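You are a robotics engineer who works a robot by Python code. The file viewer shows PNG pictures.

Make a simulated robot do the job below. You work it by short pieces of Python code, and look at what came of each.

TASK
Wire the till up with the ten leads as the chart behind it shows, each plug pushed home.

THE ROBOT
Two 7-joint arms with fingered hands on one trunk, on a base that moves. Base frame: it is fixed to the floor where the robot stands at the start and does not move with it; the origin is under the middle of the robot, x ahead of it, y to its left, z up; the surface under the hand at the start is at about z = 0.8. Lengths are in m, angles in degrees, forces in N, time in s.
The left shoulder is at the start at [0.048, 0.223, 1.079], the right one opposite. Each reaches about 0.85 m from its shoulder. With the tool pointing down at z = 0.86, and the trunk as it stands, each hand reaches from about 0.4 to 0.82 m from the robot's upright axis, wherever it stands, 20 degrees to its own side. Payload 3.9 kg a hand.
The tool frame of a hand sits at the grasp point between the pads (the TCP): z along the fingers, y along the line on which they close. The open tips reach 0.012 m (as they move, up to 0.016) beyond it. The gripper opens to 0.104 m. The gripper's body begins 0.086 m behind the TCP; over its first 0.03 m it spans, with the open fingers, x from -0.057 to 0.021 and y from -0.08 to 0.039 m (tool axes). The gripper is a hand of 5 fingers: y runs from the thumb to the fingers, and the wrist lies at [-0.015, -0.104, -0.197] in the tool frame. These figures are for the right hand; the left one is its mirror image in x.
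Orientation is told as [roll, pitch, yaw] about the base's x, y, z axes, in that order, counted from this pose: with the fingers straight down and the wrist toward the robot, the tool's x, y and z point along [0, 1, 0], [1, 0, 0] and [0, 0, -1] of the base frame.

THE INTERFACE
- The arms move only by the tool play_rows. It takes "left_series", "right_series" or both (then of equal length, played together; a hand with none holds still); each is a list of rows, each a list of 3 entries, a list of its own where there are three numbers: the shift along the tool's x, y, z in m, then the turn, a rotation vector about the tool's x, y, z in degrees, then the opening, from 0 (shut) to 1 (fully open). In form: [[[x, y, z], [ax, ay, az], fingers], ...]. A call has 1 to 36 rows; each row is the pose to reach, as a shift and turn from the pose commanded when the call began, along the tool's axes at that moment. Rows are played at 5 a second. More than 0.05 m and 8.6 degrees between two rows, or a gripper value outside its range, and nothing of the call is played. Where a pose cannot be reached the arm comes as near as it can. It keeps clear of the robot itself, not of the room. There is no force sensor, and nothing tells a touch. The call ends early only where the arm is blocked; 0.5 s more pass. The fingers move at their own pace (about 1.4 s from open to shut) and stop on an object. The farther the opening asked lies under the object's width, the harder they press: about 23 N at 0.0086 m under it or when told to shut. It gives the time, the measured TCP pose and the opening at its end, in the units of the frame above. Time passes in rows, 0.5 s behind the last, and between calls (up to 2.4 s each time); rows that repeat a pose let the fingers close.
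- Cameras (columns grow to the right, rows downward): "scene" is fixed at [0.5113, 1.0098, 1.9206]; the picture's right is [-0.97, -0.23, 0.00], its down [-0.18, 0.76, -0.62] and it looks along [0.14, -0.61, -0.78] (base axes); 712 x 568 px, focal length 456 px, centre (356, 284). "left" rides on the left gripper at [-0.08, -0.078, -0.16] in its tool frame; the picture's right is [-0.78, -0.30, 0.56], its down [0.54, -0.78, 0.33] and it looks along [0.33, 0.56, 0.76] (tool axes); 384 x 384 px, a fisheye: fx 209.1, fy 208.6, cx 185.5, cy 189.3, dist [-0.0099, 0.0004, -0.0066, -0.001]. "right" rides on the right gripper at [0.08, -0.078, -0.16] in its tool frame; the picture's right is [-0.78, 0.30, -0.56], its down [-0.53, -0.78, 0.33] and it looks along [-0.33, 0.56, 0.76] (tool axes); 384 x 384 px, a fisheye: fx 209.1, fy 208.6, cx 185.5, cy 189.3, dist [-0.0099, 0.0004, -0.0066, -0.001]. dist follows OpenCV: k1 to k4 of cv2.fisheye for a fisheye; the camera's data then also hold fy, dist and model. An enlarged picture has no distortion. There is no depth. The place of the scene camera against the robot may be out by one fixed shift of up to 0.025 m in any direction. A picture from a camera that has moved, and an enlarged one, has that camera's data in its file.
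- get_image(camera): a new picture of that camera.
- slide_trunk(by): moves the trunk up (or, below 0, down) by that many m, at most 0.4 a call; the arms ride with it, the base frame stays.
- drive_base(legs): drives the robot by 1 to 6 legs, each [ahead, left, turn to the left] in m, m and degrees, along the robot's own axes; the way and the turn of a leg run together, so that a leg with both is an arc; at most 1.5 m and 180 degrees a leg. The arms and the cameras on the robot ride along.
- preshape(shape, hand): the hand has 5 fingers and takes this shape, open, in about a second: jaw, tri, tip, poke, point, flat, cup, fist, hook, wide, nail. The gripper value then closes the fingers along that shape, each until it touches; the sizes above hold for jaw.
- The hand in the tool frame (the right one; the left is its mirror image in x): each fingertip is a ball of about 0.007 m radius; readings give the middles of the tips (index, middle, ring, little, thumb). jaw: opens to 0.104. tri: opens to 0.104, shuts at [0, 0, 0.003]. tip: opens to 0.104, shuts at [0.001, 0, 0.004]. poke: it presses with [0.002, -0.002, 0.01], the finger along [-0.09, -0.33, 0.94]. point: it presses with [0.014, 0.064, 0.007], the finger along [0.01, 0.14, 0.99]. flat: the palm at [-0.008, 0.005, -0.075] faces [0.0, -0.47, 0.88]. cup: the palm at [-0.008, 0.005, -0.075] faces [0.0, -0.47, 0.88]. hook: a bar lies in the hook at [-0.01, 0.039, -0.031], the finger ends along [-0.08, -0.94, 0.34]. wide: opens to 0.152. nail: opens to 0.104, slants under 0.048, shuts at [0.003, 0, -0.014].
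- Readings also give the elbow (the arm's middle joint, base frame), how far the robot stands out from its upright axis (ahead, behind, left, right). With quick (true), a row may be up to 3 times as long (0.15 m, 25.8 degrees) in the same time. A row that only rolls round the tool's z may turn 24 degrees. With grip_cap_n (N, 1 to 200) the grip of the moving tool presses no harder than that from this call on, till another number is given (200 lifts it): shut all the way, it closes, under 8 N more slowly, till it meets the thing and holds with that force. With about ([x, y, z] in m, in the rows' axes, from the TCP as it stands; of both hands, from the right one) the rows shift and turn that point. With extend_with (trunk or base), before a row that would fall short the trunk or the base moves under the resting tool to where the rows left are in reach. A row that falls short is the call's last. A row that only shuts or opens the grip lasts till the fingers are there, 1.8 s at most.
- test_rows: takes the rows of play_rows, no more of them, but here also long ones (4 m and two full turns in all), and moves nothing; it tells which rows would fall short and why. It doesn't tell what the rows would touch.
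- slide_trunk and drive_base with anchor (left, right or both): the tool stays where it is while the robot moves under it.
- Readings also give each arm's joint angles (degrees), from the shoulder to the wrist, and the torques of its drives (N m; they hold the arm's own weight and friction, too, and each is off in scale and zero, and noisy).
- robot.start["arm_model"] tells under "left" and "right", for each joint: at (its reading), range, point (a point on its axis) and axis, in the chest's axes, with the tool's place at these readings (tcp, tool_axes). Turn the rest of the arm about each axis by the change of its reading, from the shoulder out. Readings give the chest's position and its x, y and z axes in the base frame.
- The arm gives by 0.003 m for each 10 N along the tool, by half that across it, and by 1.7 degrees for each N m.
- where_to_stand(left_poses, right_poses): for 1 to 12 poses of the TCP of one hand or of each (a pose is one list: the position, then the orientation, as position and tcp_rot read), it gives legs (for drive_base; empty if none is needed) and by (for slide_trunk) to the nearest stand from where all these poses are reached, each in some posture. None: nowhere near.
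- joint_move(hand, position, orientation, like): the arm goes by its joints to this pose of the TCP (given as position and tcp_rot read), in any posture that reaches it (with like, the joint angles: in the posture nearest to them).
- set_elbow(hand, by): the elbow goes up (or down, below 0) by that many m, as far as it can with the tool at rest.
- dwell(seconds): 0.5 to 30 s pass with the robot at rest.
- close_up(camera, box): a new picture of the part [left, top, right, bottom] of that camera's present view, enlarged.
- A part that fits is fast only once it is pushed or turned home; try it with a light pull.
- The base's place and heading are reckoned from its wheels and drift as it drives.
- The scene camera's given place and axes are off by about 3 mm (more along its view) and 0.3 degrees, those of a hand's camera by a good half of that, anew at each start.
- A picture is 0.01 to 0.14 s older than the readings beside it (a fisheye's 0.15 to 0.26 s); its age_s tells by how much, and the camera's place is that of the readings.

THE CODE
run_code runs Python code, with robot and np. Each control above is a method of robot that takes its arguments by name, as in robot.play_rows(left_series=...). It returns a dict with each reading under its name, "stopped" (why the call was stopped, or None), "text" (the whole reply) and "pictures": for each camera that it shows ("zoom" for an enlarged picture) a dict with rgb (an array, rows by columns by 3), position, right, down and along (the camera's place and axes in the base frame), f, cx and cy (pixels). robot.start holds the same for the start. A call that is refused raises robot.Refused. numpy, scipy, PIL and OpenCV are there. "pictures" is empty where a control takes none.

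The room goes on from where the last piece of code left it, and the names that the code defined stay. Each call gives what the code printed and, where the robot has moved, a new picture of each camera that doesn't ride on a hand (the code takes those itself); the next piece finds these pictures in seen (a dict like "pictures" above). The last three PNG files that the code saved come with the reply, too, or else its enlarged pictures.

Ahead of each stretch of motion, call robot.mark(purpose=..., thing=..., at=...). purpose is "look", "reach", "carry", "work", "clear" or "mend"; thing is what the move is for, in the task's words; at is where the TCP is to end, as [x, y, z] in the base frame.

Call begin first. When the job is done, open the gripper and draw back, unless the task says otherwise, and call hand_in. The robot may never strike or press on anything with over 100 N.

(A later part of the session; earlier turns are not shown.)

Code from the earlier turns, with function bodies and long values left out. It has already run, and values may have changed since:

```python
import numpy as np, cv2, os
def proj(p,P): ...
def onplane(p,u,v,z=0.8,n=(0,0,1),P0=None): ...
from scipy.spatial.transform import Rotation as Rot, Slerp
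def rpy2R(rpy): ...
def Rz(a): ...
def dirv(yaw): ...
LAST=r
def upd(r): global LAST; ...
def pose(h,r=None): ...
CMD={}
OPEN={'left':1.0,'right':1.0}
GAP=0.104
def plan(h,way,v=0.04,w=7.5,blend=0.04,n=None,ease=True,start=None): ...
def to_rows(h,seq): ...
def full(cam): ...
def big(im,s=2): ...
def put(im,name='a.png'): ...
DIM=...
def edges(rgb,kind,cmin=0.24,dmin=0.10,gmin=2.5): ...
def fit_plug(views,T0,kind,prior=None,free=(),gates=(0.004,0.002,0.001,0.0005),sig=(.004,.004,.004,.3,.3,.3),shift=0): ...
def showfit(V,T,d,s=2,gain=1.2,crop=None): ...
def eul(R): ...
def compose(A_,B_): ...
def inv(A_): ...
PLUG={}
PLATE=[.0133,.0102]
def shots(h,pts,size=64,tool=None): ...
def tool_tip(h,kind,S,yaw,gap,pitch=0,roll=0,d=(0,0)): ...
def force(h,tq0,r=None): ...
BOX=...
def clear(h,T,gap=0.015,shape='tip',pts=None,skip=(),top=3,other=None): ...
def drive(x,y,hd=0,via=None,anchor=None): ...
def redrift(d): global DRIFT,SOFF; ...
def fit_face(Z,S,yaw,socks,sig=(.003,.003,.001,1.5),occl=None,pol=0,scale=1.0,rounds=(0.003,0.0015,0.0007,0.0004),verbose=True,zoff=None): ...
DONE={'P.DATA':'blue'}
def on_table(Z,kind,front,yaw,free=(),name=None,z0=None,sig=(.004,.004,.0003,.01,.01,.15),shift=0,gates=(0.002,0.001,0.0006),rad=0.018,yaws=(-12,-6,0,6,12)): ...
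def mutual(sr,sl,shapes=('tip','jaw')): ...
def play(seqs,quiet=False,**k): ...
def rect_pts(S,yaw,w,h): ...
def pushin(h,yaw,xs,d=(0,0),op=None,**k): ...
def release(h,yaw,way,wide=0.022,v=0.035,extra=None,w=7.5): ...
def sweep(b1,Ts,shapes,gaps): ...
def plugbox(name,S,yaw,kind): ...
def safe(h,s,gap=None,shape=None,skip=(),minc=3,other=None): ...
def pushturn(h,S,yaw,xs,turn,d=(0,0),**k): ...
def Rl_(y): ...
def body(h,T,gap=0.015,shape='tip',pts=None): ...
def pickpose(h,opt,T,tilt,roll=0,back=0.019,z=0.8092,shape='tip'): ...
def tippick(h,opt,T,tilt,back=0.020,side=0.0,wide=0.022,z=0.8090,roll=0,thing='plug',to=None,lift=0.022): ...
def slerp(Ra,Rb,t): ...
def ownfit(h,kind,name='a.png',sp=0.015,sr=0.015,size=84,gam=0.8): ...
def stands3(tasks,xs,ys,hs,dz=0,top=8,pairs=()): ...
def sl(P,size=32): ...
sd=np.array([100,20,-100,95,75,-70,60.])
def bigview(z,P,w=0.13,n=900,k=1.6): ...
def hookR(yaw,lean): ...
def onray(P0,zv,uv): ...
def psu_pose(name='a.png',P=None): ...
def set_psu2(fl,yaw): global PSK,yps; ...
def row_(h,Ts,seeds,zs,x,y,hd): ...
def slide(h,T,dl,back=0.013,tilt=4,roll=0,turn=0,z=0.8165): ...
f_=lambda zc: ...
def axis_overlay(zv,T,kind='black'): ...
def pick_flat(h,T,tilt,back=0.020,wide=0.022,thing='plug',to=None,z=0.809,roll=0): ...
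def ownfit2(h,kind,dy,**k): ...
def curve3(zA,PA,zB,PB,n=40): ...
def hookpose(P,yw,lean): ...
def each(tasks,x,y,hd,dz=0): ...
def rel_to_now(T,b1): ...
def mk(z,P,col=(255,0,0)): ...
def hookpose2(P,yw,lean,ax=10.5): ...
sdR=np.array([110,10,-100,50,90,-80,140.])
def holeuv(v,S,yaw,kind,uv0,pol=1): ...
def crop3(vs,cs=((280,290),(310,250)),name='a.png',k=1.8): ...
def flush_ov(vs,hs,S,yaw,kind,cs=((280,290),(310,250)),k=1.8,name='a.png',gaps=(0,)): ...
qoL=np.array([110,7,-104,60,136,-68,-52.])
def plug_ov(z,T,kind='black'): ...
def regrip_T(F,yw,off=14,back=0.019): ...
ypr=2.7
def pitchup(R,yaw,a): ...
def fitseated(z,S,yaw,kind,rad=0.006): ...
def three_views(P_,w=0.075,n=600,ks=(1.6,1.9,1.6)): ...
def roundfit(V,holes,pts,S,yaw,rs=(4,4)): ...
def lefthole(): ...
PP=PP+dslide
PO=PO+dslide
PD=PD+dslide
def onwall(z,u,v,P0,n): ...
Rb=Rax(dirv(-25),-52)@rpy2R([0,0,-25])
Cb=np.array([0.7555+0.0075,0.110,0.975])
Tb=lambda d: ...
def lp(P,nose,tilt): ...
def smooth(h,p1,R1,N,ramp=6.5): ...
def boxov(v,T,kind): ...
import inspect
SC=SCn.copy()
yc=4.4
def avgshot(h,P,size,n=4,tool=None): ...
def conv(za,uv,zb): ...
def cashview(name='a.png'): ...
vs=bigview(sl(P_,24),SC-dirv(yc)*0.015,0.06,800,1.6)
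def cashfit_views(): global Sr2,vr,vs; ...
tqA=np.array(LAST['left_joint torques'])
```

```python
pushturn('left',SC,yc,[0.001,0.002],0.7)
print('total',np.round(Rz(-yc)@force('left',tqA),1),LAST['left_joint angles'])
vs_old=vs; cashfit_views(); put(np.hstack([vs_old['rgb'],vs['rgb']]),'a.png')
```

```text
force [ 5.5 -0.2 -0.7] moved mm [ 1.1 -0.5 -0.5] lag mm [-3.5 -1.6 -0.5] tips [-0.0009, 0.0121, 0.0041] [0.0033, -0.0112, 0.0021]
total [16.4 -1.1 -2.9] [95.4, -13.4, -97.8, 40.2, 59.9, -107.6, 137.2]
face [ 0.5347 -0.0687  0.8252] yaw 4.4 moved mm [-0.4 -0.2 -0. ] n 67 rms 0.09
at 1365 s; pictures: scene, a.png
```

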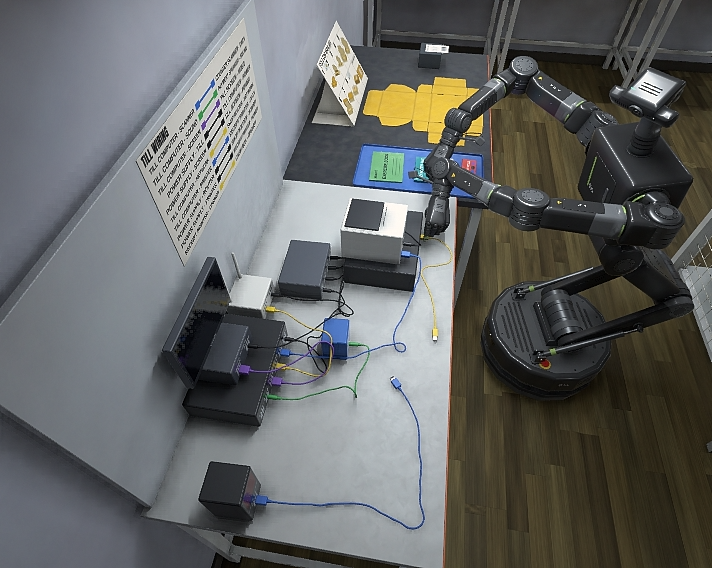

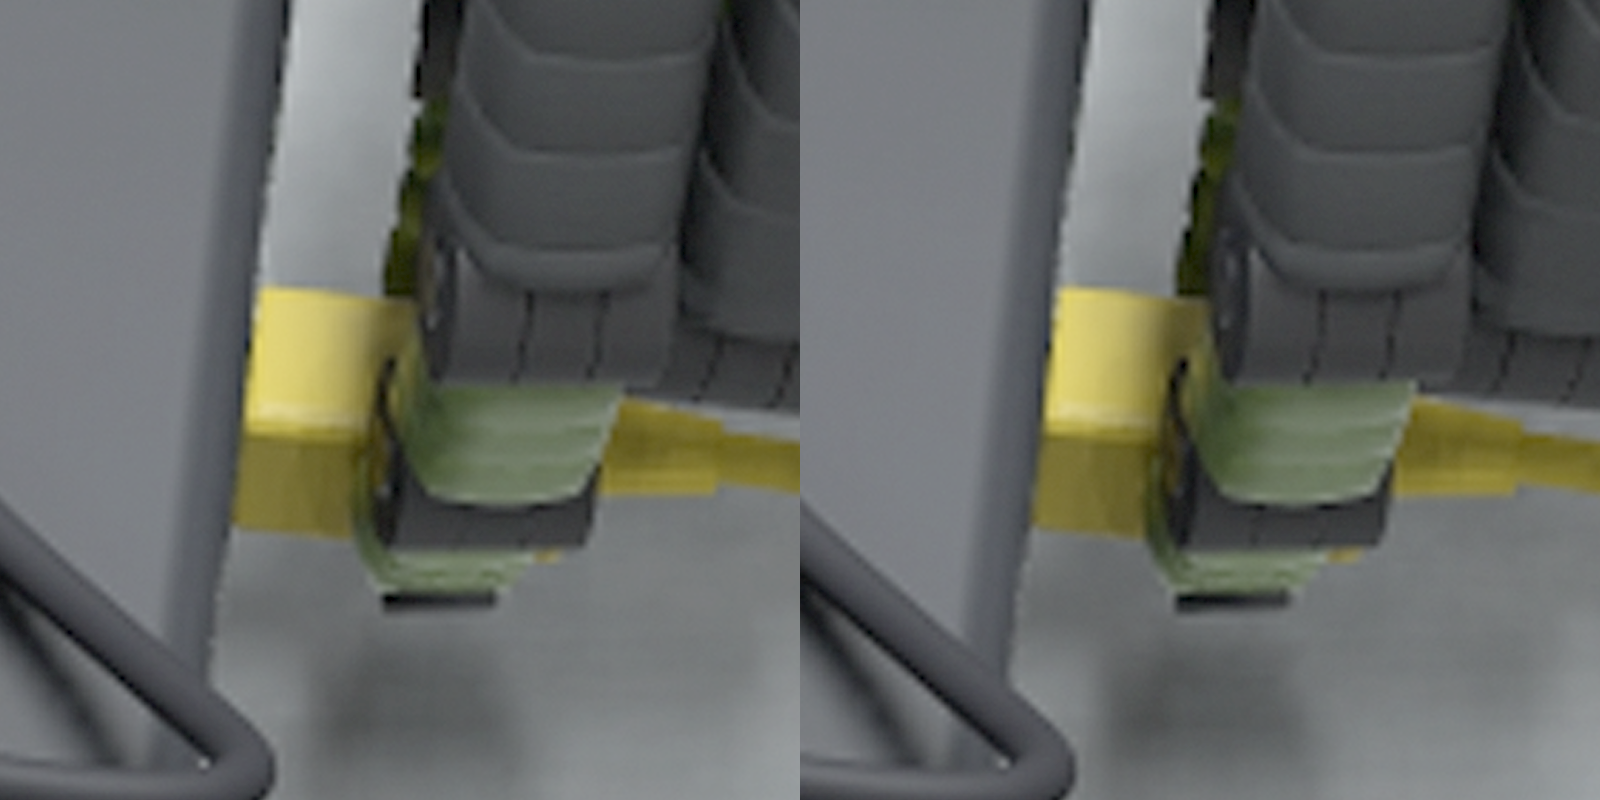

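```python
z=sl(np.array([0.44,0.28,0.81]),24); put(z['rgb'],'b.png')
T2=on_table([z],'yellow',(0.44,0.30),90,name='a.png',z0=0.8025,rad=0.02)
print(BOX['cash'],PO,PD,PP,Cb,Rot.from_matrix(Rb).as_euler('xyz',degrees=True)); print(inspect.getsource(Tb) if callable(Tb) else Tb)
```

```text
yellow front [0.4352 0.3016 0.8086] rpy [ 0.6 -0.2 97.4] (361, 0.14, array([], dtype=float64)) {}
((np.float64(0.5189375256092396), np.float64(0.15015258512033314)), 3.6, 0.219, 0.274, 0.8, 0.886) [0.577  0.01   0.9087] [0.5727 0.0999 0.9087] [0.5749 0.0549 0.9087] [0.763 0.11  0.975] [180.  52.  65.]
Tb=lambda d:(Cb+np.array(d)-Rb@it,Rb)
at 1365 s; pictures: b.png, a.png
```

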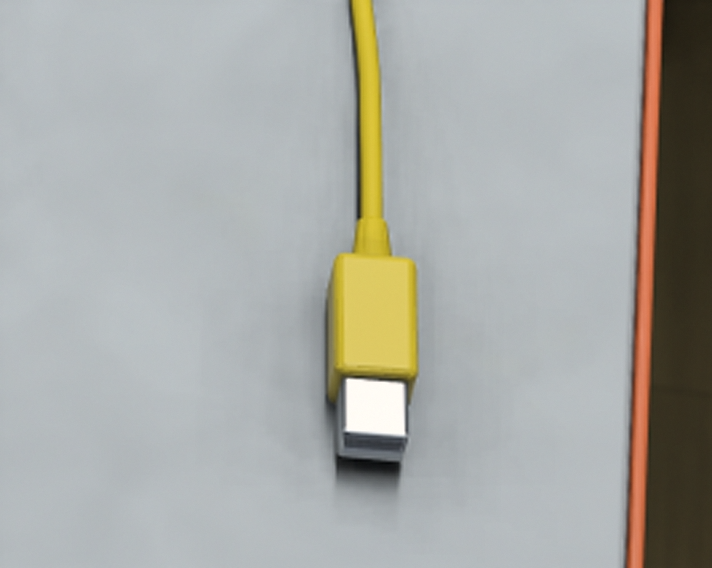

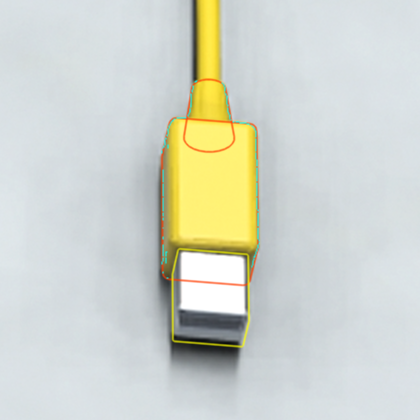

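```python
Tpk=pickpose('right','A',T2,13,back=0.018,z=0.809)
PLUG_r=compose(inv(Tpk),T2); PLUG['right']=PLUG_r
Tins=tool_tip('right','yellow',PO,ypr,-0.013); Tst=tool_tip('right','yellow',PO,ypr,0.03)
TOL=(np.array([0.585,0.31,0.90]),rpy2R([0,0,-80]))
print(clear('right',Tins,0.0115,'tip'))
tasks=[('right',Tpk,'tip',sd),('right',Tins,'tip',sdR),('right',Tst,'tip',sdR),('left',TOL,'tip',qoL),('left',Tb((0,0,0)),'tip',qoL)]
for b in [(0.04,0.32,-12),(0.0,0.32,-12),(0.0,0.28,-12),(0.02,0.3,-6),(0.0,0.3,0),(0.04,0.36,-12),(0.0,0.36,-12)]: each(tasks,*b)
stands3(tasks,[-0.02,0.01,0.04],[0.26,0.3,0.34,0.38],[-20,-12,-4],pairs=[(1,3),(2,3),(1,4)])
```

```text
[(9.7, 'pl_ppower', 'thumb'), (10.5, 'printer', 'index'), (15.9, 'cash', 'index')]
(0.04, 0.32, -12) [(20, 124, 116), (23, 95, 144), (21, 105, 150), (40, 94, -24), (38, 46, 21)]
(0.0, 0.32, -12) [(28, 116, 105), (25, 84, 139), (23, 95, 145), (40, 83, -31), (6, 7, -1)]
(0.0, 0.28, -12) [(31, 112, 105), (23, 83, 142), (23, 94, 149), (40, 85, -35), (27, 28, 10)]
(0.02, 0.3, -6) [(21, 123, 118), (21, 95, 147), (19, 106, 152), (40, 83, -35), (13, 14, 3)]
(0.0, 0.3, 0) [(20, 124, 118), (20, 97, 147), (19, 107, 153), (40, 69, -40), None]
(0.04, 0.36, -12) [(17, 126, 85), (25, 95, 140), (22, 106, 145), (40, 91, -19), (31, 38, 18)]
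(0.0, 0.36, -12) [(25, 118, 86), (25, 84, 135), (25, 96, 141), (40, 80, -28), None]
27 [  0.01   0.38 -20.  ] [29. 27. 27. 40. 33.] [198. 123. 156. 200. 151. 167. 185. 125.] q7 [ 95. 130. 136. -19.  22.]
26 [  0.01   0.34 -20.  ] [31. 28. 26. 40. 40.] [194. 122. 155. 200. 155. 167. 185. 125.] q7 [ 96. 134. 140. -23.  22.]
26 [ -0.02   0.3  -20.  ] [32. 26. 26. 40. 32.] [179. 121. 155. 202. 152. 167. 185. 125.] q7 [ 77. 132. 139. -33.  14.]
25 [  0.04   0.34 -20.  ] [25. 27. 25. 40. 40.] [200. 121. 154. 200. 159. 167. 185. 125.] q7 [109. 139. 144. -17.  28.]
24 [  0.01   0.3  -20.  ] [34. 26. 24. 40. 40.] [178. 120. 153. 200. 155. 167. 185. 125.] q7 [ 82. 137. 144. -27.  21.]
24 [  0.01   0.26 -20.  ] [27. 24. 25. 40. 40.] [175. 119. 153. 202. 155. 167. 185. 125.] q7 [ 84. 140. 147. -33.  20.]
23 [  0.04   0.3  -20.  ] [28. 25. 23. 40. 40.] [196. 119. 153. 199. 156. 167. 185. 125.] q7 [109. 142. 149. -22.  29.]
23 [  0.04   0.38 -20.  ] [23. 27. 26. 40. 40.] [185. 122. 155. 200. 159. 167. 185. 125.] q7 [ 85. 135. 140. -13.  29.]
at 1365 s; pictures: none, as the robot has not moved
```

```python
b1=(0.02,0.33,-18)
Hr=(Tpk[0]+[0,-0.01,0.11],Tpk[1]); Hl=(np.array([0.60,0.50,1.02]),rpy2R([0,0,-40]))
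Tr=rel_to_now(Hr,b1); Tl=rel_to_now(Hl,b1); print(Tr[0],Tl[0])
sweep(b1,{'right':Tr,'left':Tl},{'right':'tip','left':'tip'},{'right':0.024,'left':0.024})
p,R=CMD['left']; pa=pose('left')[0]
sL=release('left',yc,[(pa+np.array([-0.05,0.02,0.10]),slerp(R,Tl[1],0.12),0.024/GAP,0.04),(Tl[0],Tl[1],0.024/GAP)],wide=0.024,v=0.04)
print(len(sL)); safe('left',sL[2:])
o0=OPEN['right']; OPEN['right']=1.0
sR=[(CMD['right'][0],CMD['right'][1],1.0)]*4+plan('right',[((0.47,-0.30,0.93),CMD['right'][1],0.6,0.04),(Tr[0],Tr[1],0.024/GAP)],n=len(sL)-4); OPEN['right']=o0
print(len(sR)); safe('right',sR,shape='tip'); mutual(sR,sL,('tip','tip'))
```

```text
[ 0.3068 -0.0632  0.9223] [0.3141 0.2162 1.02  ]
sweep right (86.6, 'cash', 'ring')
sweep left (137.4, 'speaker', 'index')
20
left 18 rows; clear (8.3, 'cash', 'thumb', 0) q [123.  74. -93. 103.  96. -72.   9.] OK
20
right 20 rows; clear (59.0, 'table', 'index', 0) q [ 129.   16. -112.  117.   72.  -46.   93.] NOT OK right hand would fall short: row 11, 12, 13, 14, 15, 16, 17, 18, 19, 20 (row 11: the arm would meet the other arm; short by 0.025 m and 2.0 degrees; the last pose is in reach with the trunk moved by 0.05 m; with extend_with the robot looks for a place from which the rows are in reach)
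right fingerti
mutual (43.8, 'other wrist', 'palm')
at 1365 s; pictures: scene
```

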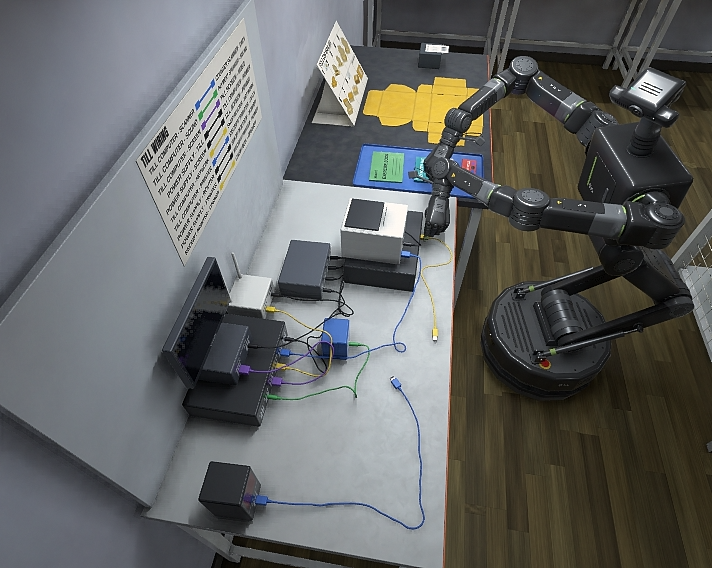

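```python
t_=robot.test_rows(left_series=to_rows('left',sL),right_series=to_rows('right',sR))['text']; print(t_[:400])
if 'every row' in t_:
    robot.mark(purpose='clear',thing='yellow lead plug in the cash box OPENER',at=[float(v) for v in Tl[0]])
    upd(robot.preshape(shape='tip',hand='right')); OPEN['right']=1.0
    play({'left':sL,'right':sR},quiet=True); print(LAST['stopped'],LAST['left_joint angles'],LAST['right_joint angles'])
    vs=bigview(sl(SC-dirv(yc)*0.006,24),SC-dirv(yc)*0.015,0.06,800,1.6); put(np.hstack([vs_old['rgb'],vs['rgb']]),'a.png')
```

```text
every row is in reach
left fingertips at the last pose, as now bent (base frame): [[0.327, 0.213, 1.016], [0.314, 0.223, 1.079], [0.314, 0.24, 1.086], [0.314, 0.252, 1.091], [0.305, 0.219, 1.018]]
right fingertips at the last pose, as now bent (base frame): [[0.308, -0.061, 0.937], [0.317, -0.081, 0.978], [0.329, -0.095, 0.981], [0.336, -0.106, 0.984], [0.302, -0.068, 0.938]]
None [130.0, 72.8, -99.9, 103.5, 97.6, -71.0, 10.4] [128.9, 17.7, -111.4, 118.6, 71.6, -47.1, 92.4]
at 1372 s; pictures: scene, a.png
```

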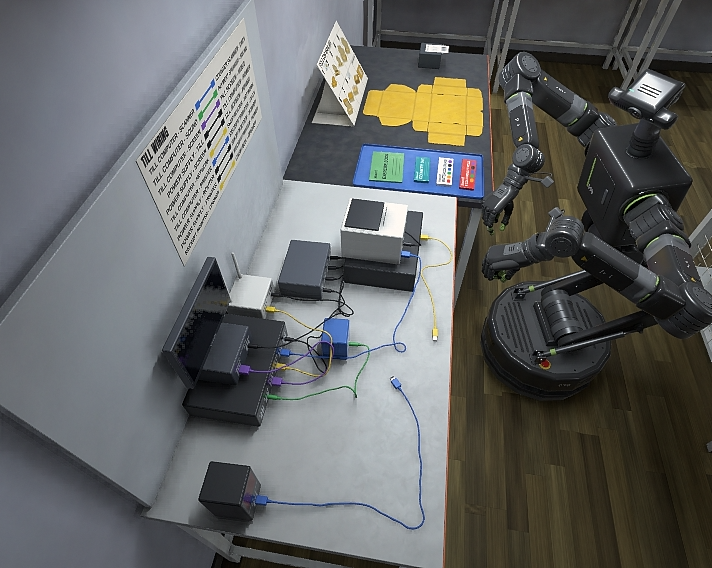

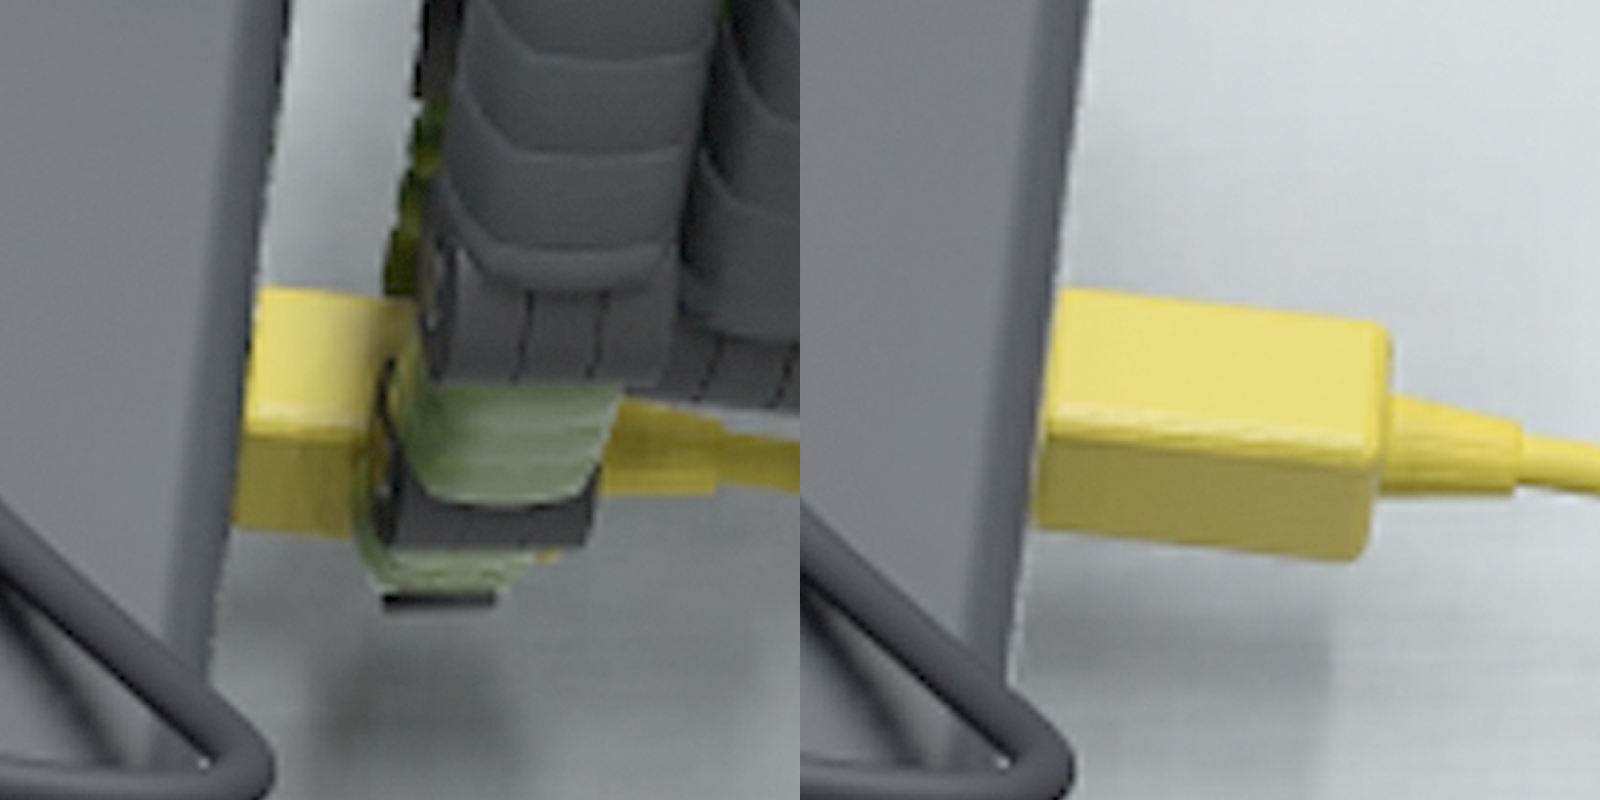

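```python
DONE.append('cash') if isinstance(DONE,list) else print(DONE)
plugbox('cash',SC,yc,'yellow')
ims=[]
for h in ('left','right'):
    z_=shots(h,[SC-dirv(yc)*0.01],size=40,tool=pose(h))[0]; ims.append(bigview(z_,SC-dirv(yc)*0.01,0.08,600,1.7)['rgb'])
put(np.hstack(ims),'a.png')
robot.mark(purpose='reach',thing='yellow lead plug for the printer OPENER',at=[float(v) for v in Hr[0]])
drive(*b1); print(LAST['right_position'],LAST['left_position'])
z_=full('right'); put(big(z_['rgb'],2),'b.png')
```

```text
{'P.DATA': 'blue', 'SPK.SOUND': 'green', 'SCN.DATA': 'blue', 'PC.POWER': 'black', 'PSU.TILL': 'black', 'PC.SOUND': 'green', 'PC.NETWORK': 'yellow', 'PC.PRINTER': 'blue', 'PC.SCREEN': 'purple', 'PSU.SCREEN': 'black', 'SCR.POWER': 'black', 'PSU.ROUTER': 'black', 'PSU.PRINTER': 'black', 'RT.POWER': 'black', 'RT.NETWORK': 'yellow', 'SCR.VIDEO': 'purple', 'P.POWER': 'black'}
base [0.027, 0.3353, -19.9] None
[0.4417, 0.2628, 0.9242] [0.6126, 0.4829, 1.0214]
at 1376 s; pictures: scene, a.png, b.png
```

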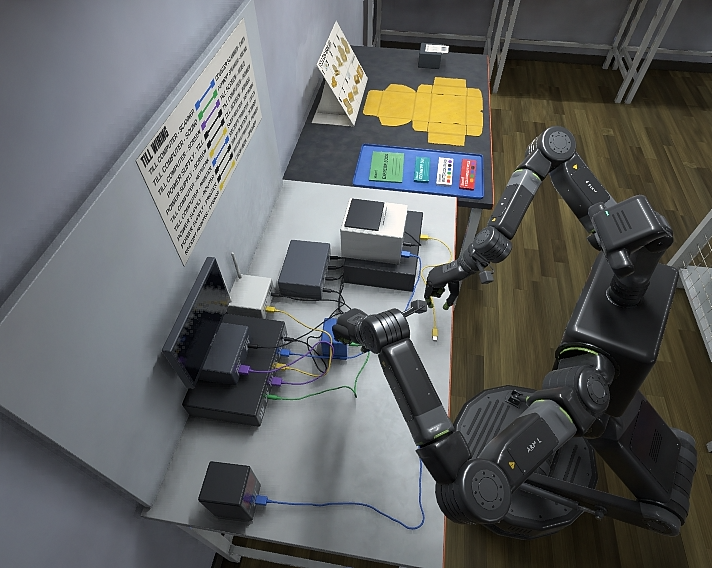

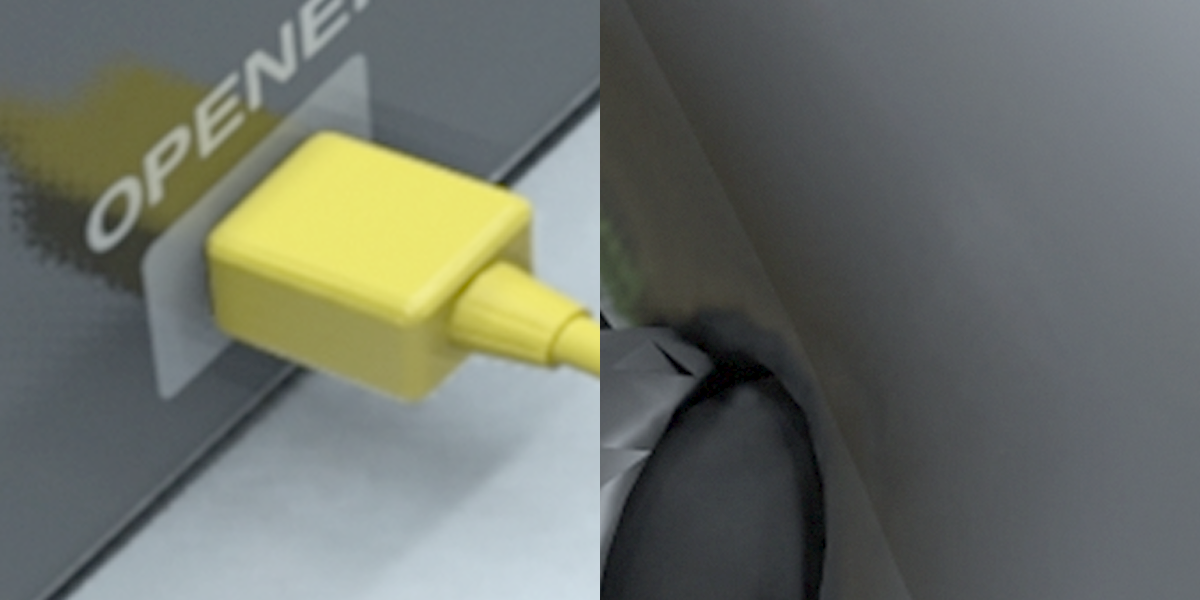

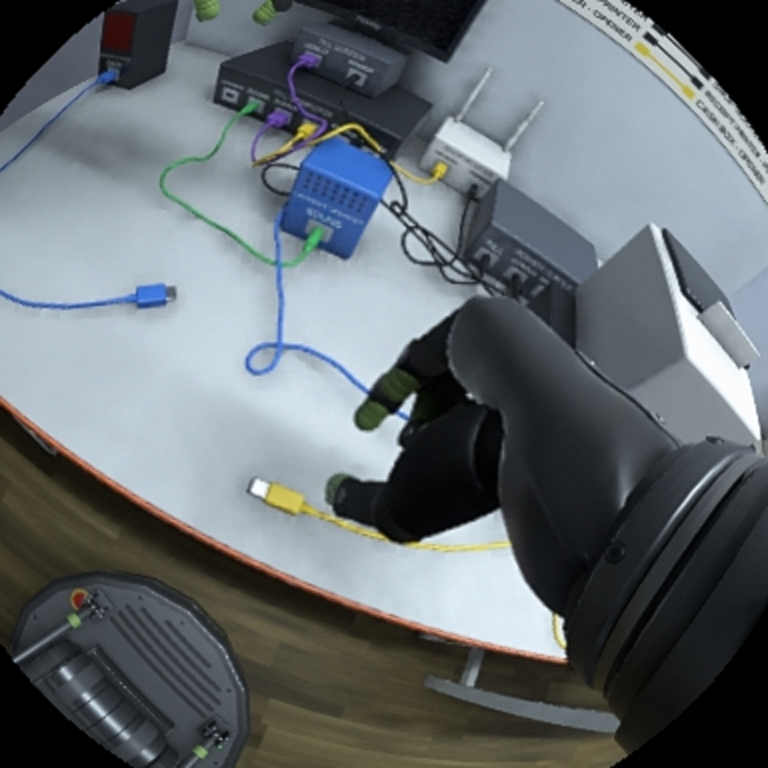

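```python
DONE['CASH.OPENER']='yellow'
zr=shots('right',[T2[0]-T2[1][:,0]*0.01],size=64,tool=pose('right'))[0]
T2n=on_table([zr],'yellow',T2[0][:2],96,name='a.png',z0=0.8025,rad=0.02)
T2s=on_table([sl(T2[0],24)],'yellow',T2[0][:2],97,z0=0.8025,rad=0.01)
print(T2n[0]-T2s[0])
zl=shots('left',[T2[0]-T2[1][:,0]*0.01],size=64,tool=pose('left'))[0]; put(zl['rgb'],'b.png')
```

```text
yellow front [0.4305 0.2871 0.8087] rpy [ 0.1 -0.1 97.3] (292, 0.14, array([], dtype=float64)) {}
yellow front [0.4352 0.3015 0.8086] rpy [ 0.5 -0.2 97.2] (399, 0.15, array([], dtype=float64)) {}
[-0.0047 -0.0144  0.    ]
at 1376 s; pictures: a.png, b.png
```

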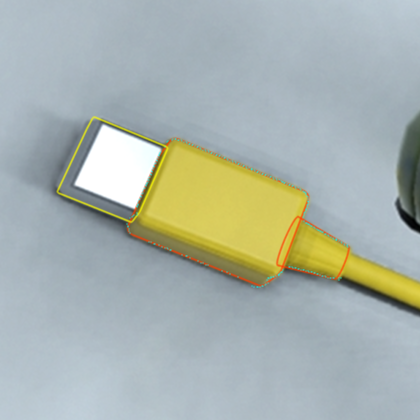

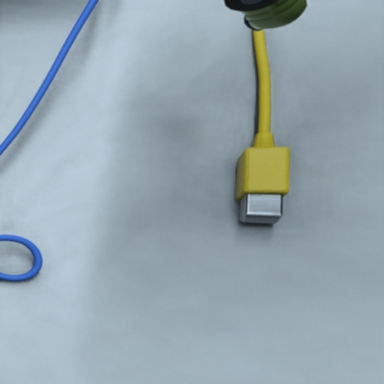

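```python
d_=(T2n[0]-T2s[0])[:2]; redrift(d_)
for v_ in (PO,PD,PP,SC): v_[:2]+=d_
Tpk=pickpose('right','A',T2n,13,back=0.018,z=0.809)
s=plan('right',[(Tpk[0]+[0,0,0.025],Tpk[1],0.024/GAP)],v=0.03)
if safe('right',s):
    robot.mark(purpose='reach',thing='yellow lead plug for the printer OPENER',at=[float(v) for v in Tpk[0]])
    play({'right':s},quiet=True)
    zr=shots('right',[T2n[0]-T2n[1][:,0]*0.01],size=84,tool=CMD['right'])[0]
    T2m=on_table([zr],'yellow',T2n[0][:2],97,name='a.png',z0=0.8025,rad=0.006)
    print('lag',pose('right')[0]-CMD['right'][0],LAST['right_finger_gap'],LAST['right_fingertips'])
```

```text
drift now [-0.0247 -0.0068  0.    ]
right 6 rows; clear (26.6, 'table', 'index', 5) q [ 118.   15. -117.  120.   52.  -47.  102.] OK
yellow front [0.4312 0.2876 0.8087] rpy [ 0.2  0.3 97.1] (332, 0.15, array([], dtype=float64)) {}
lag [-0.0005  0.0015 -0.0005] 0.0228 [[0.0003, 0.0192, 0.0045], [-0.0088, -0.0043, -0.0473], [-0.0251, -0.0061, -0.0569], [-0.0361, -0.0078, -0.0625], [0.0004, -0.0201, 0.0046]]
at 1377 s; pictures: scene, a.png
```

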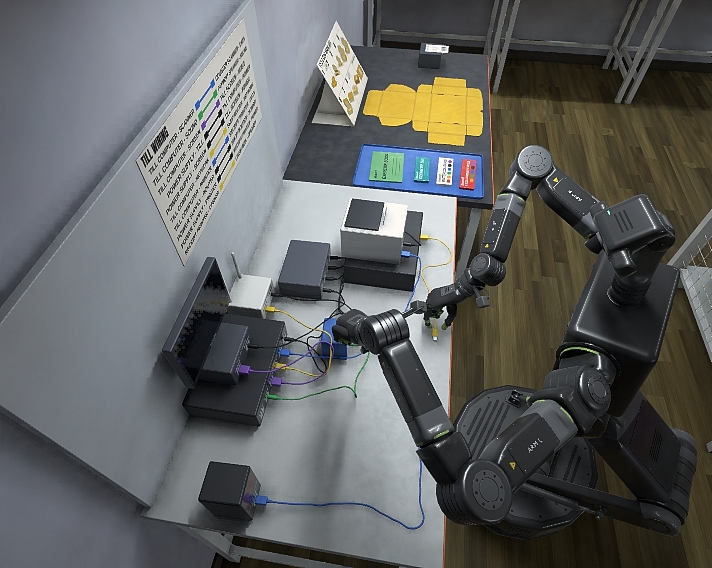

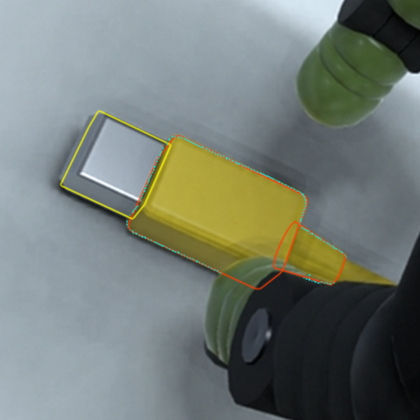

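```python
Tgo=tool_tip('right','yellow',PO,ypr,0.02)
tippick('right','A',T2m,13,back=0.018,wide=0.024,thing='yellow lead plug for the printer OPENER',to=Tgo[0],z=0.809)
T=ownfit('right','yellow',name='a.png')
zl=shots('left',[T[0]-T[1][:,0]*0.01],size=48,tool=pose('left'))[0]; put(zl['rgb'],'b.png')
```

```text
down: force [ 1.3  1.9 -4.7] tips z [0.8078 0.8094] lag [-0.8  1.9 -0.2]
gap 0.0087 [0.0017, 0.0094, 0.0042] [-0.0006, -0.0145, 0.003]
yellow front [0.4277 0.2875 0.8305] rpy [ 0.4  0.3 98.9] (328, 0.2) pinch in plug frame [-18.3  -0.3   0.4]
at 1381 s; pictures: scene, a.png, b.png
```

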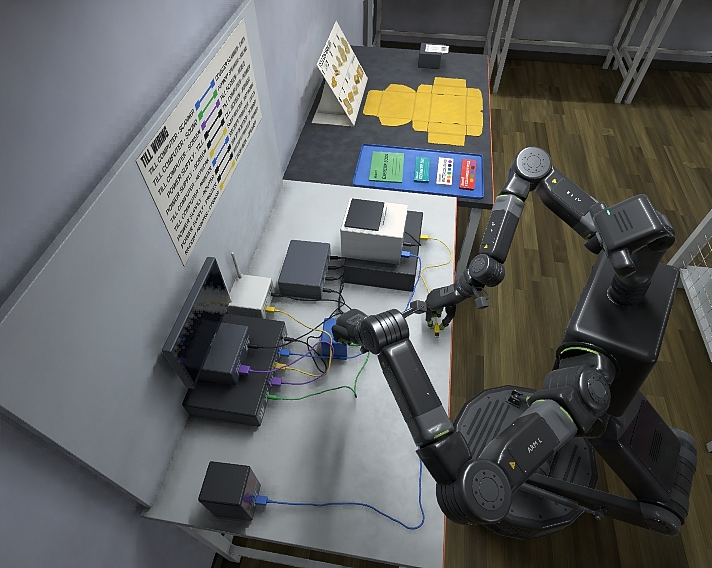

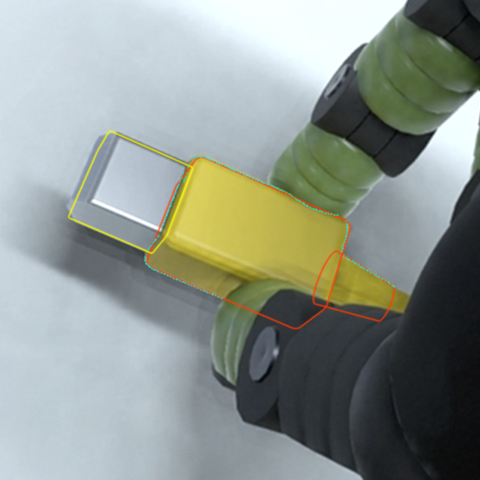

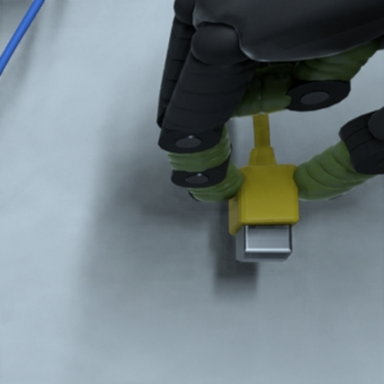

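```python
P_=PO+np.array([-0.025,0.02,-0.005])
zs=sl(P_,40); zl=shots('left',[P_],size=48,tool=pose('left'))[0]
vs=bigview(zs,P_,0.13,800,1.6); vl=bigview(zl,P_,0.13,800,1.8)
ims=[]
for v in (vs,vl):
    im=v['rgb'].copy()
    for S_ in (PO,PP,PD): cv2.polylines(im,[np.round(proj(v,rect_pts(S_,ypr,*PLATE))*8).astype(np.int32)],True,(0,255,0),1,cv2.LINE_AA,3)
    ims.append(im)
put(np.hstack(ims),'a.png')
```

```text
at 1381 s; pictures: a.png
```

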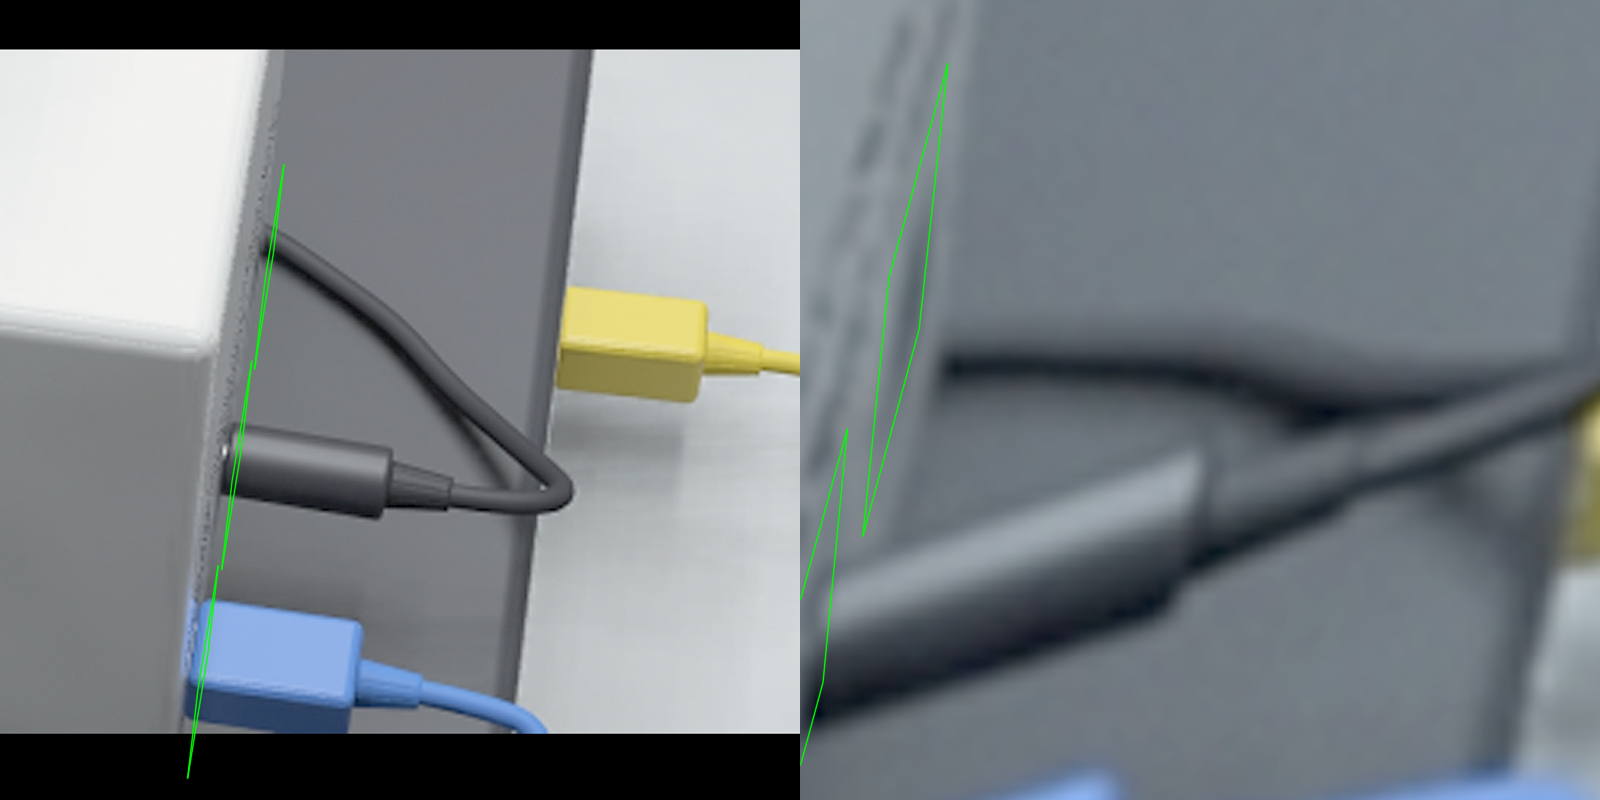

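```python
Sp_=onplane(vs,228,458,0.9087); print('power mouth (scene)',Sp_-PP); o_=Sp_-PP
Q=Rz(-ypr)
for uv,z_ in [((455,494),0.9087),((520,502),0.907),((565,492),0.903),((530,455),0.898),((470,400),0.893),((400,330),0.889),((330,275),0.889),((275,238),0.889)]:
    print(uv,np.round(Q@(onplane(vs,*uv,z_)-o_-PO)*1000))
Tq=tool_tip('right','yellow',PO,ypr,0.012); S_,N_=body('right',Tq,0.0115,'tip')
for s_,n_ in zip(S_,N_):
    if s_[2]-s_[3]<0.925: print(n_,np.round(Q@(s_[:3]-PO)*1000),round(s_[3]*1000))
```

```text
power mouth (scene) [ 0.0015 -0.0011  0.    ]
(455, 494) [-36.  46.   0.]
(520, 502) [-47.  45.  -2.]
(565, 492) [-53.  37.  -6.]
(530, 455) [-47.  25. -11.]
(470, 400) [-37.  10. -16.]
(400, 330) [-24.  -8. -20.]
(330, 275) [-11. -18. -20.]
(275, 238) [ -1. -25. -20.]
index [-43. -16.   0.] 7
index [-44. -20.   6.] 8
index [-44. -24.  11.] 8
index [-44. -28.  17.] 8
index [-44. -28.  17.] 8
index [-45. -32.  24.] 9
thumb [-44.  10.   1.] 7
thumb [-45.  14.   7.] 8
thumb [-46.  18.  13.] 9
thumb [-48.  21.  19.] 10
thumb [-48.  21.  19.] 10
at 1381 s; pictures: none, as the robot has not moved
```

```python
Tg=tool_tip('right','yellow',PO,ypr,0.035); R0_=CMD['right'][1]
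TOL=(np.array([0.585,0.31,0.90])+[-0.009,-0.010,0],rpy2R([0,0,-80]))
sR=plan('right',[((0.435,0.245,0.91),slerp(R0_,Tg[1],0.4),0.0,0.04),((0.46,0.12,0.955),slerp(R0_,Tg[1],0.85),0.0,0.05),(Tg[0]+[-0.008,0.0,0.025],Tg[1],0.0,0.02),(Tg[0],Tg[1],0.0)],v=0.028,w=6.5)
k0=7
sL=[(CMD['left'][0],CMD['left'][1],OPEN['left'])]*k0+plan('left',[((0.58,0.36,0.97),slerp(CMD['left'][1],TOL[1],0.75),0.08,0.04),(TOL[0],TOL[1],0.08)],n=len(sR)-k0)
print(len(sR),len(sL)); safe('right',sR,gap=0.0115); safe('left',sL); mutual(sR,sL,('tip','tip'))
print(robot.test_rows(left_series=to_rows('left',sL),right_series=to_rows('right',sR))['text'][:300])
```

```text
20 20
right 20 rows; clear (21.7, 'cash', 'index', 19) q [ 123.   23. -118.   98.   77.  -92.  144.] OK
left 20 rows; clear (71.2, 'speaker', 'little', 19) q [ 110.   51. -101.   99.  107.  -51.  -16.] OK
mutual (144.3, 'other cam', 'cam')
every row is in reach
left fingertips at the last pose, as now bent (base frame): [[0.578, 0.281, 0.894], [0.584, 0.307, 0.946], [0.599, 0.312, 0.953], [0.61, 0.316, 0.96], [0.573, 0.321, 0.896]]
right fingertips at the last pose, as now bent (base frame): [[0.507, -0.019, 0.908], [0.483, -0.006, 0.
at 1381 s; pictures: scene
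```

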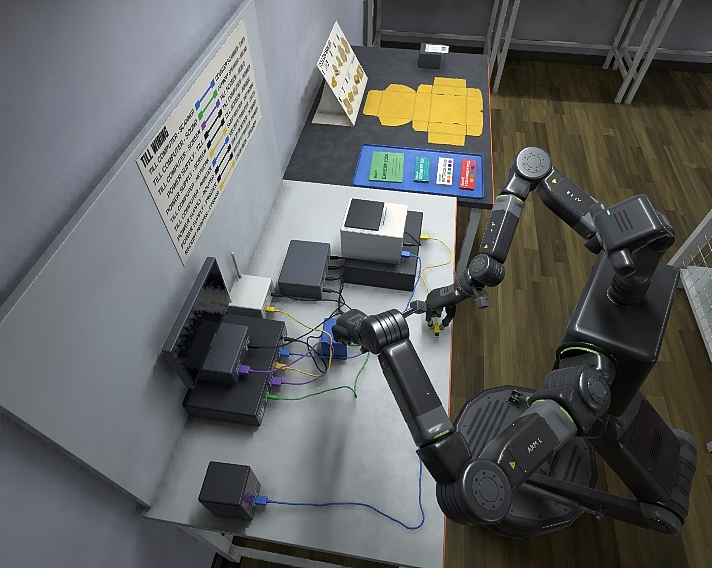

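```python
play({'right':sR,'left':sL},quiet=True); print(LAST['stopped'],LAST['right_finger_gap'],LAST['right_fingertips'][0],LAST['right_fingertips'][4],pose('right')[0]-CMD['right'][0])
T=ownfit('right','yellow',name='b.png')
P_=PO-dirv(ypr)*0.022
zs=sl(P_,30); zl=shots('left',[P_],size=56,tool=pose('left'))[0]; zr=shots('right',[P_],size=110,tool=CMD['right'])[0]
vs,vl,vr=[bigview(z_,P_,0.085,700,k) for z_,k in zip((zs,zl,zr),(1.6,1.9,1.6))]
put(np.hstack([vs['rgb'],vl['rgb'],vr['rgb']]),'a.png')
```

```text
None 0.009 [0.0017, 0.0094, 0.0042] [0.0001, -0.0147, 0.003] [ 0.0012  0.0013 -0.0001]
yellow front [ 0.5252 -0.0078  0.9094] rpy [ 0.1  0.1 -0.9] (329, 0.19) pinch in plug frame [-18.8  -0.2  -0.3]
at 1385 s; pictures: scene, b.png
```

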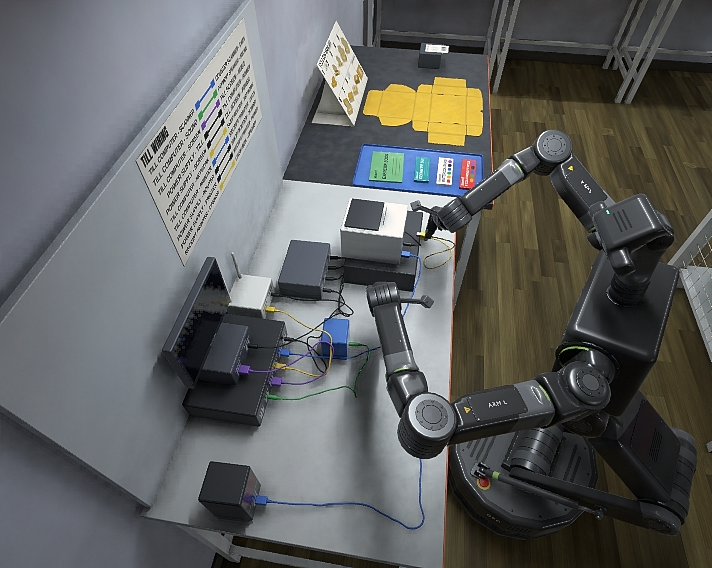

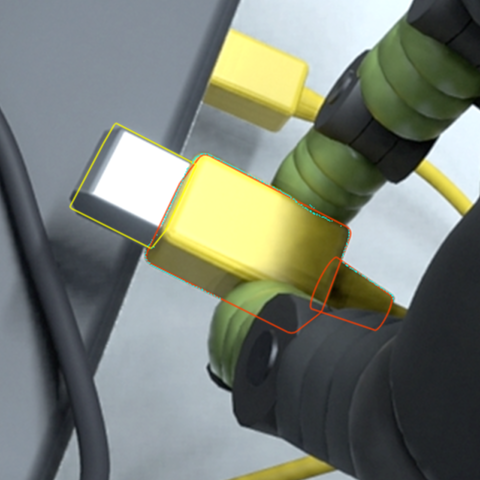

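```python
put(np.hstack([vl['rgb'],vr['rgb']]),'a.png'); put(vs['rgb'],'b.png')
```

```text
at 1385 s; pictures: a.png, b.png
```

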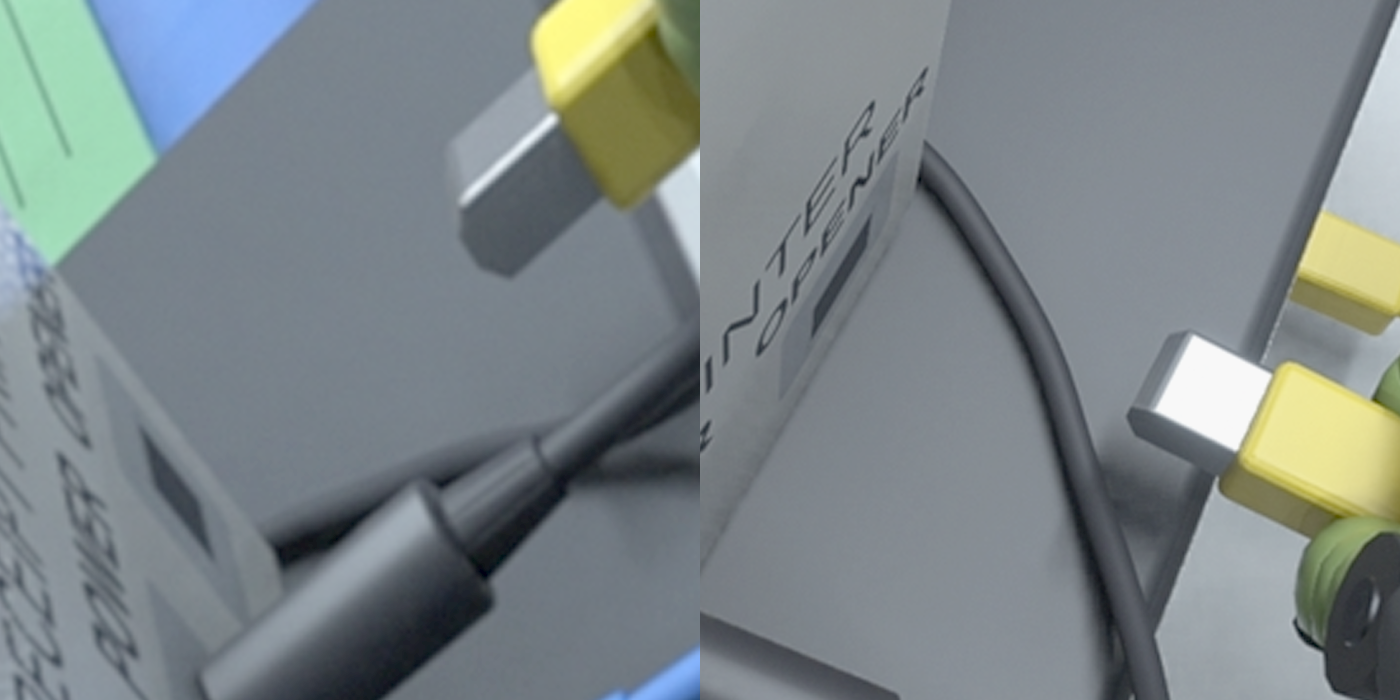

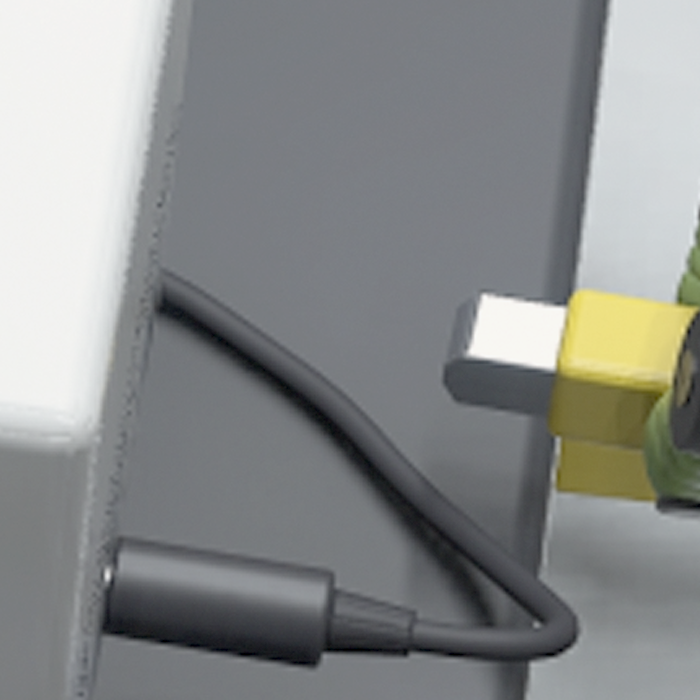

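```python
def tied(z,S,yaw,kind,uv0=None,pol=-1):
    """copy of picture z turned so that S falls on the hole that is seen"""
    X=S if uv0 is None else onplane(z,*uv0,S[2])
    Sf,yf=fit_face([z],X,yaw,[(0,kind)],pol=pol,sig=(.003,.003,.0002,0.3))
    o=dict(z); d=proj(z,Sf)-proj(z,S); o['cx']=z['cx']+d[0]; o['cy']=z['cy']+d[1]; return o
def relfit(Vs,T0,kind,S,yaw,name='a.png',sig=(0.003,0.003,0.002,0.05,0.07,0.1)):
    V=[(z,edges(z['rgb'],kind)) for z in Vs]
    T,d,V,q=fit_plug(V,T0,kind,sig=sig,free=(),shift=0,gates=(0.003,0.002,0.001,0.0006))
    Q=Rz(yaw); c0=T[0]+T[1][:,0]*(DIM[kind]['Ln']-0.002); x=np.r_[Q.T@(c0-S)*1000,eul(Q.T@T[1])]
    print('prism front (in,left,up)',np.round(x[:3],1),'rpy',np.round(x[3:],1),q[:2])
    if name: put(showfit(V,T,d,crop=480),name)
    return x,T
vl2=tied(vl,PO,ypr,'yellow',(176.3,491.8)); vr2=tied(vr,PO,ypr,'yellow',(142,276.5))
print(proj(vl2,PO),proj(vr2,PO))
x,Tf=relfit([vl2,vr2],T,'yellow',PO,ypr)
```

```text
face [ 0.5729 -0.0082  0.9087] yaw 2.5 moved mm [0.2 0.1 0. ] n 128 rms 0.10
face [ 0.5751 -0.0024  0.9087] yaw 2.6 moved mm [0.4 0.  0. ] n 210 rms 0.11
[174.6119 493.655 ] [138.8781 275.073 ]
prism front (in,left,up) [-38.6  -5.7  -2.8] rpy [ 0.2  0.9 -2.7] (398, 0.13)
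at 1385 s; pictures: a.png
```

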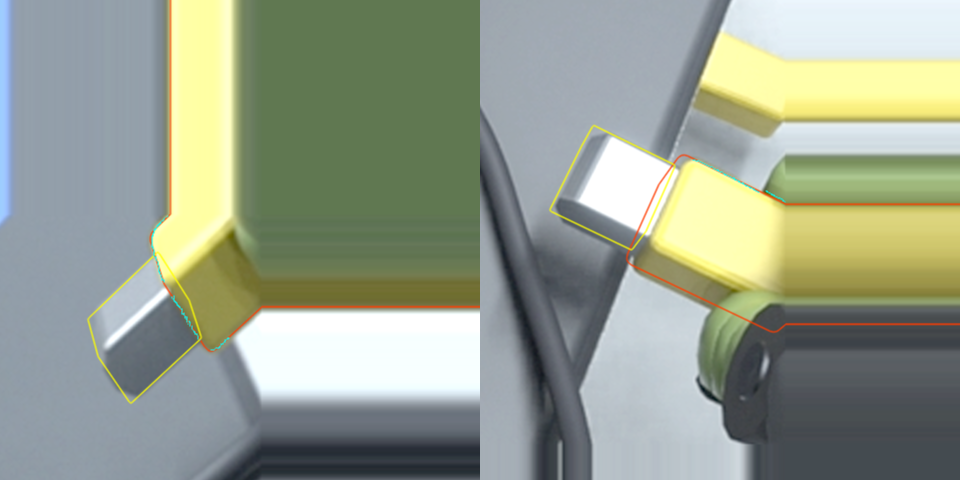

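```python
P_=PO-dirv(ypr)*0.035
zl=shots('left',[P_],size=64,tool=pose('left'))[0]; zr=shots('right',[P_],size=128,tool=CMD['right'])[0]
def tied2(z,S,S0,yaw,kind,pol=-1):
    Sf,yf=fit_face([z],S0,yaw,[(0,kind)],pol=pol,sig=(.003,.003,.0002,0.3),rounds=(0.0015,0.001,0.0007,0.0004))
    o=dict(z); o['position']=np.array(z['position'])+(S-Sf); return o
zl2=tied2(zl,PO,np.array([0.5729,-0.0082,0.9087]),ypr,'yellow'); zr2=tied2(zr,PO,np.array([0.5751,-0.0024,0.9087]),ypr,'yellow')
x,Tf=relfit([zl2,zr2],(T[0]+PO-np.array([0.5751,-0.0024,0.9087]),T[1]),'yellow',PO,ypr)
```

```text
face [ 0.5729 -0.0083  0.9087] yaw 2.7 moved mm [-0.  -0.1  0. ] n 174 rms 0.14
face [ 0.575  -0.0019  0.9087] yaw 2.7 moved mm [-0.1  0.5  0. ] n 183 rms 0.12
prism front (in,left,up) [-39.1  -5.6  -2.9] rpy [ 0.3  0.5 -3.5] (295, 0.24)
at 1385 s; pictures: a.png
```

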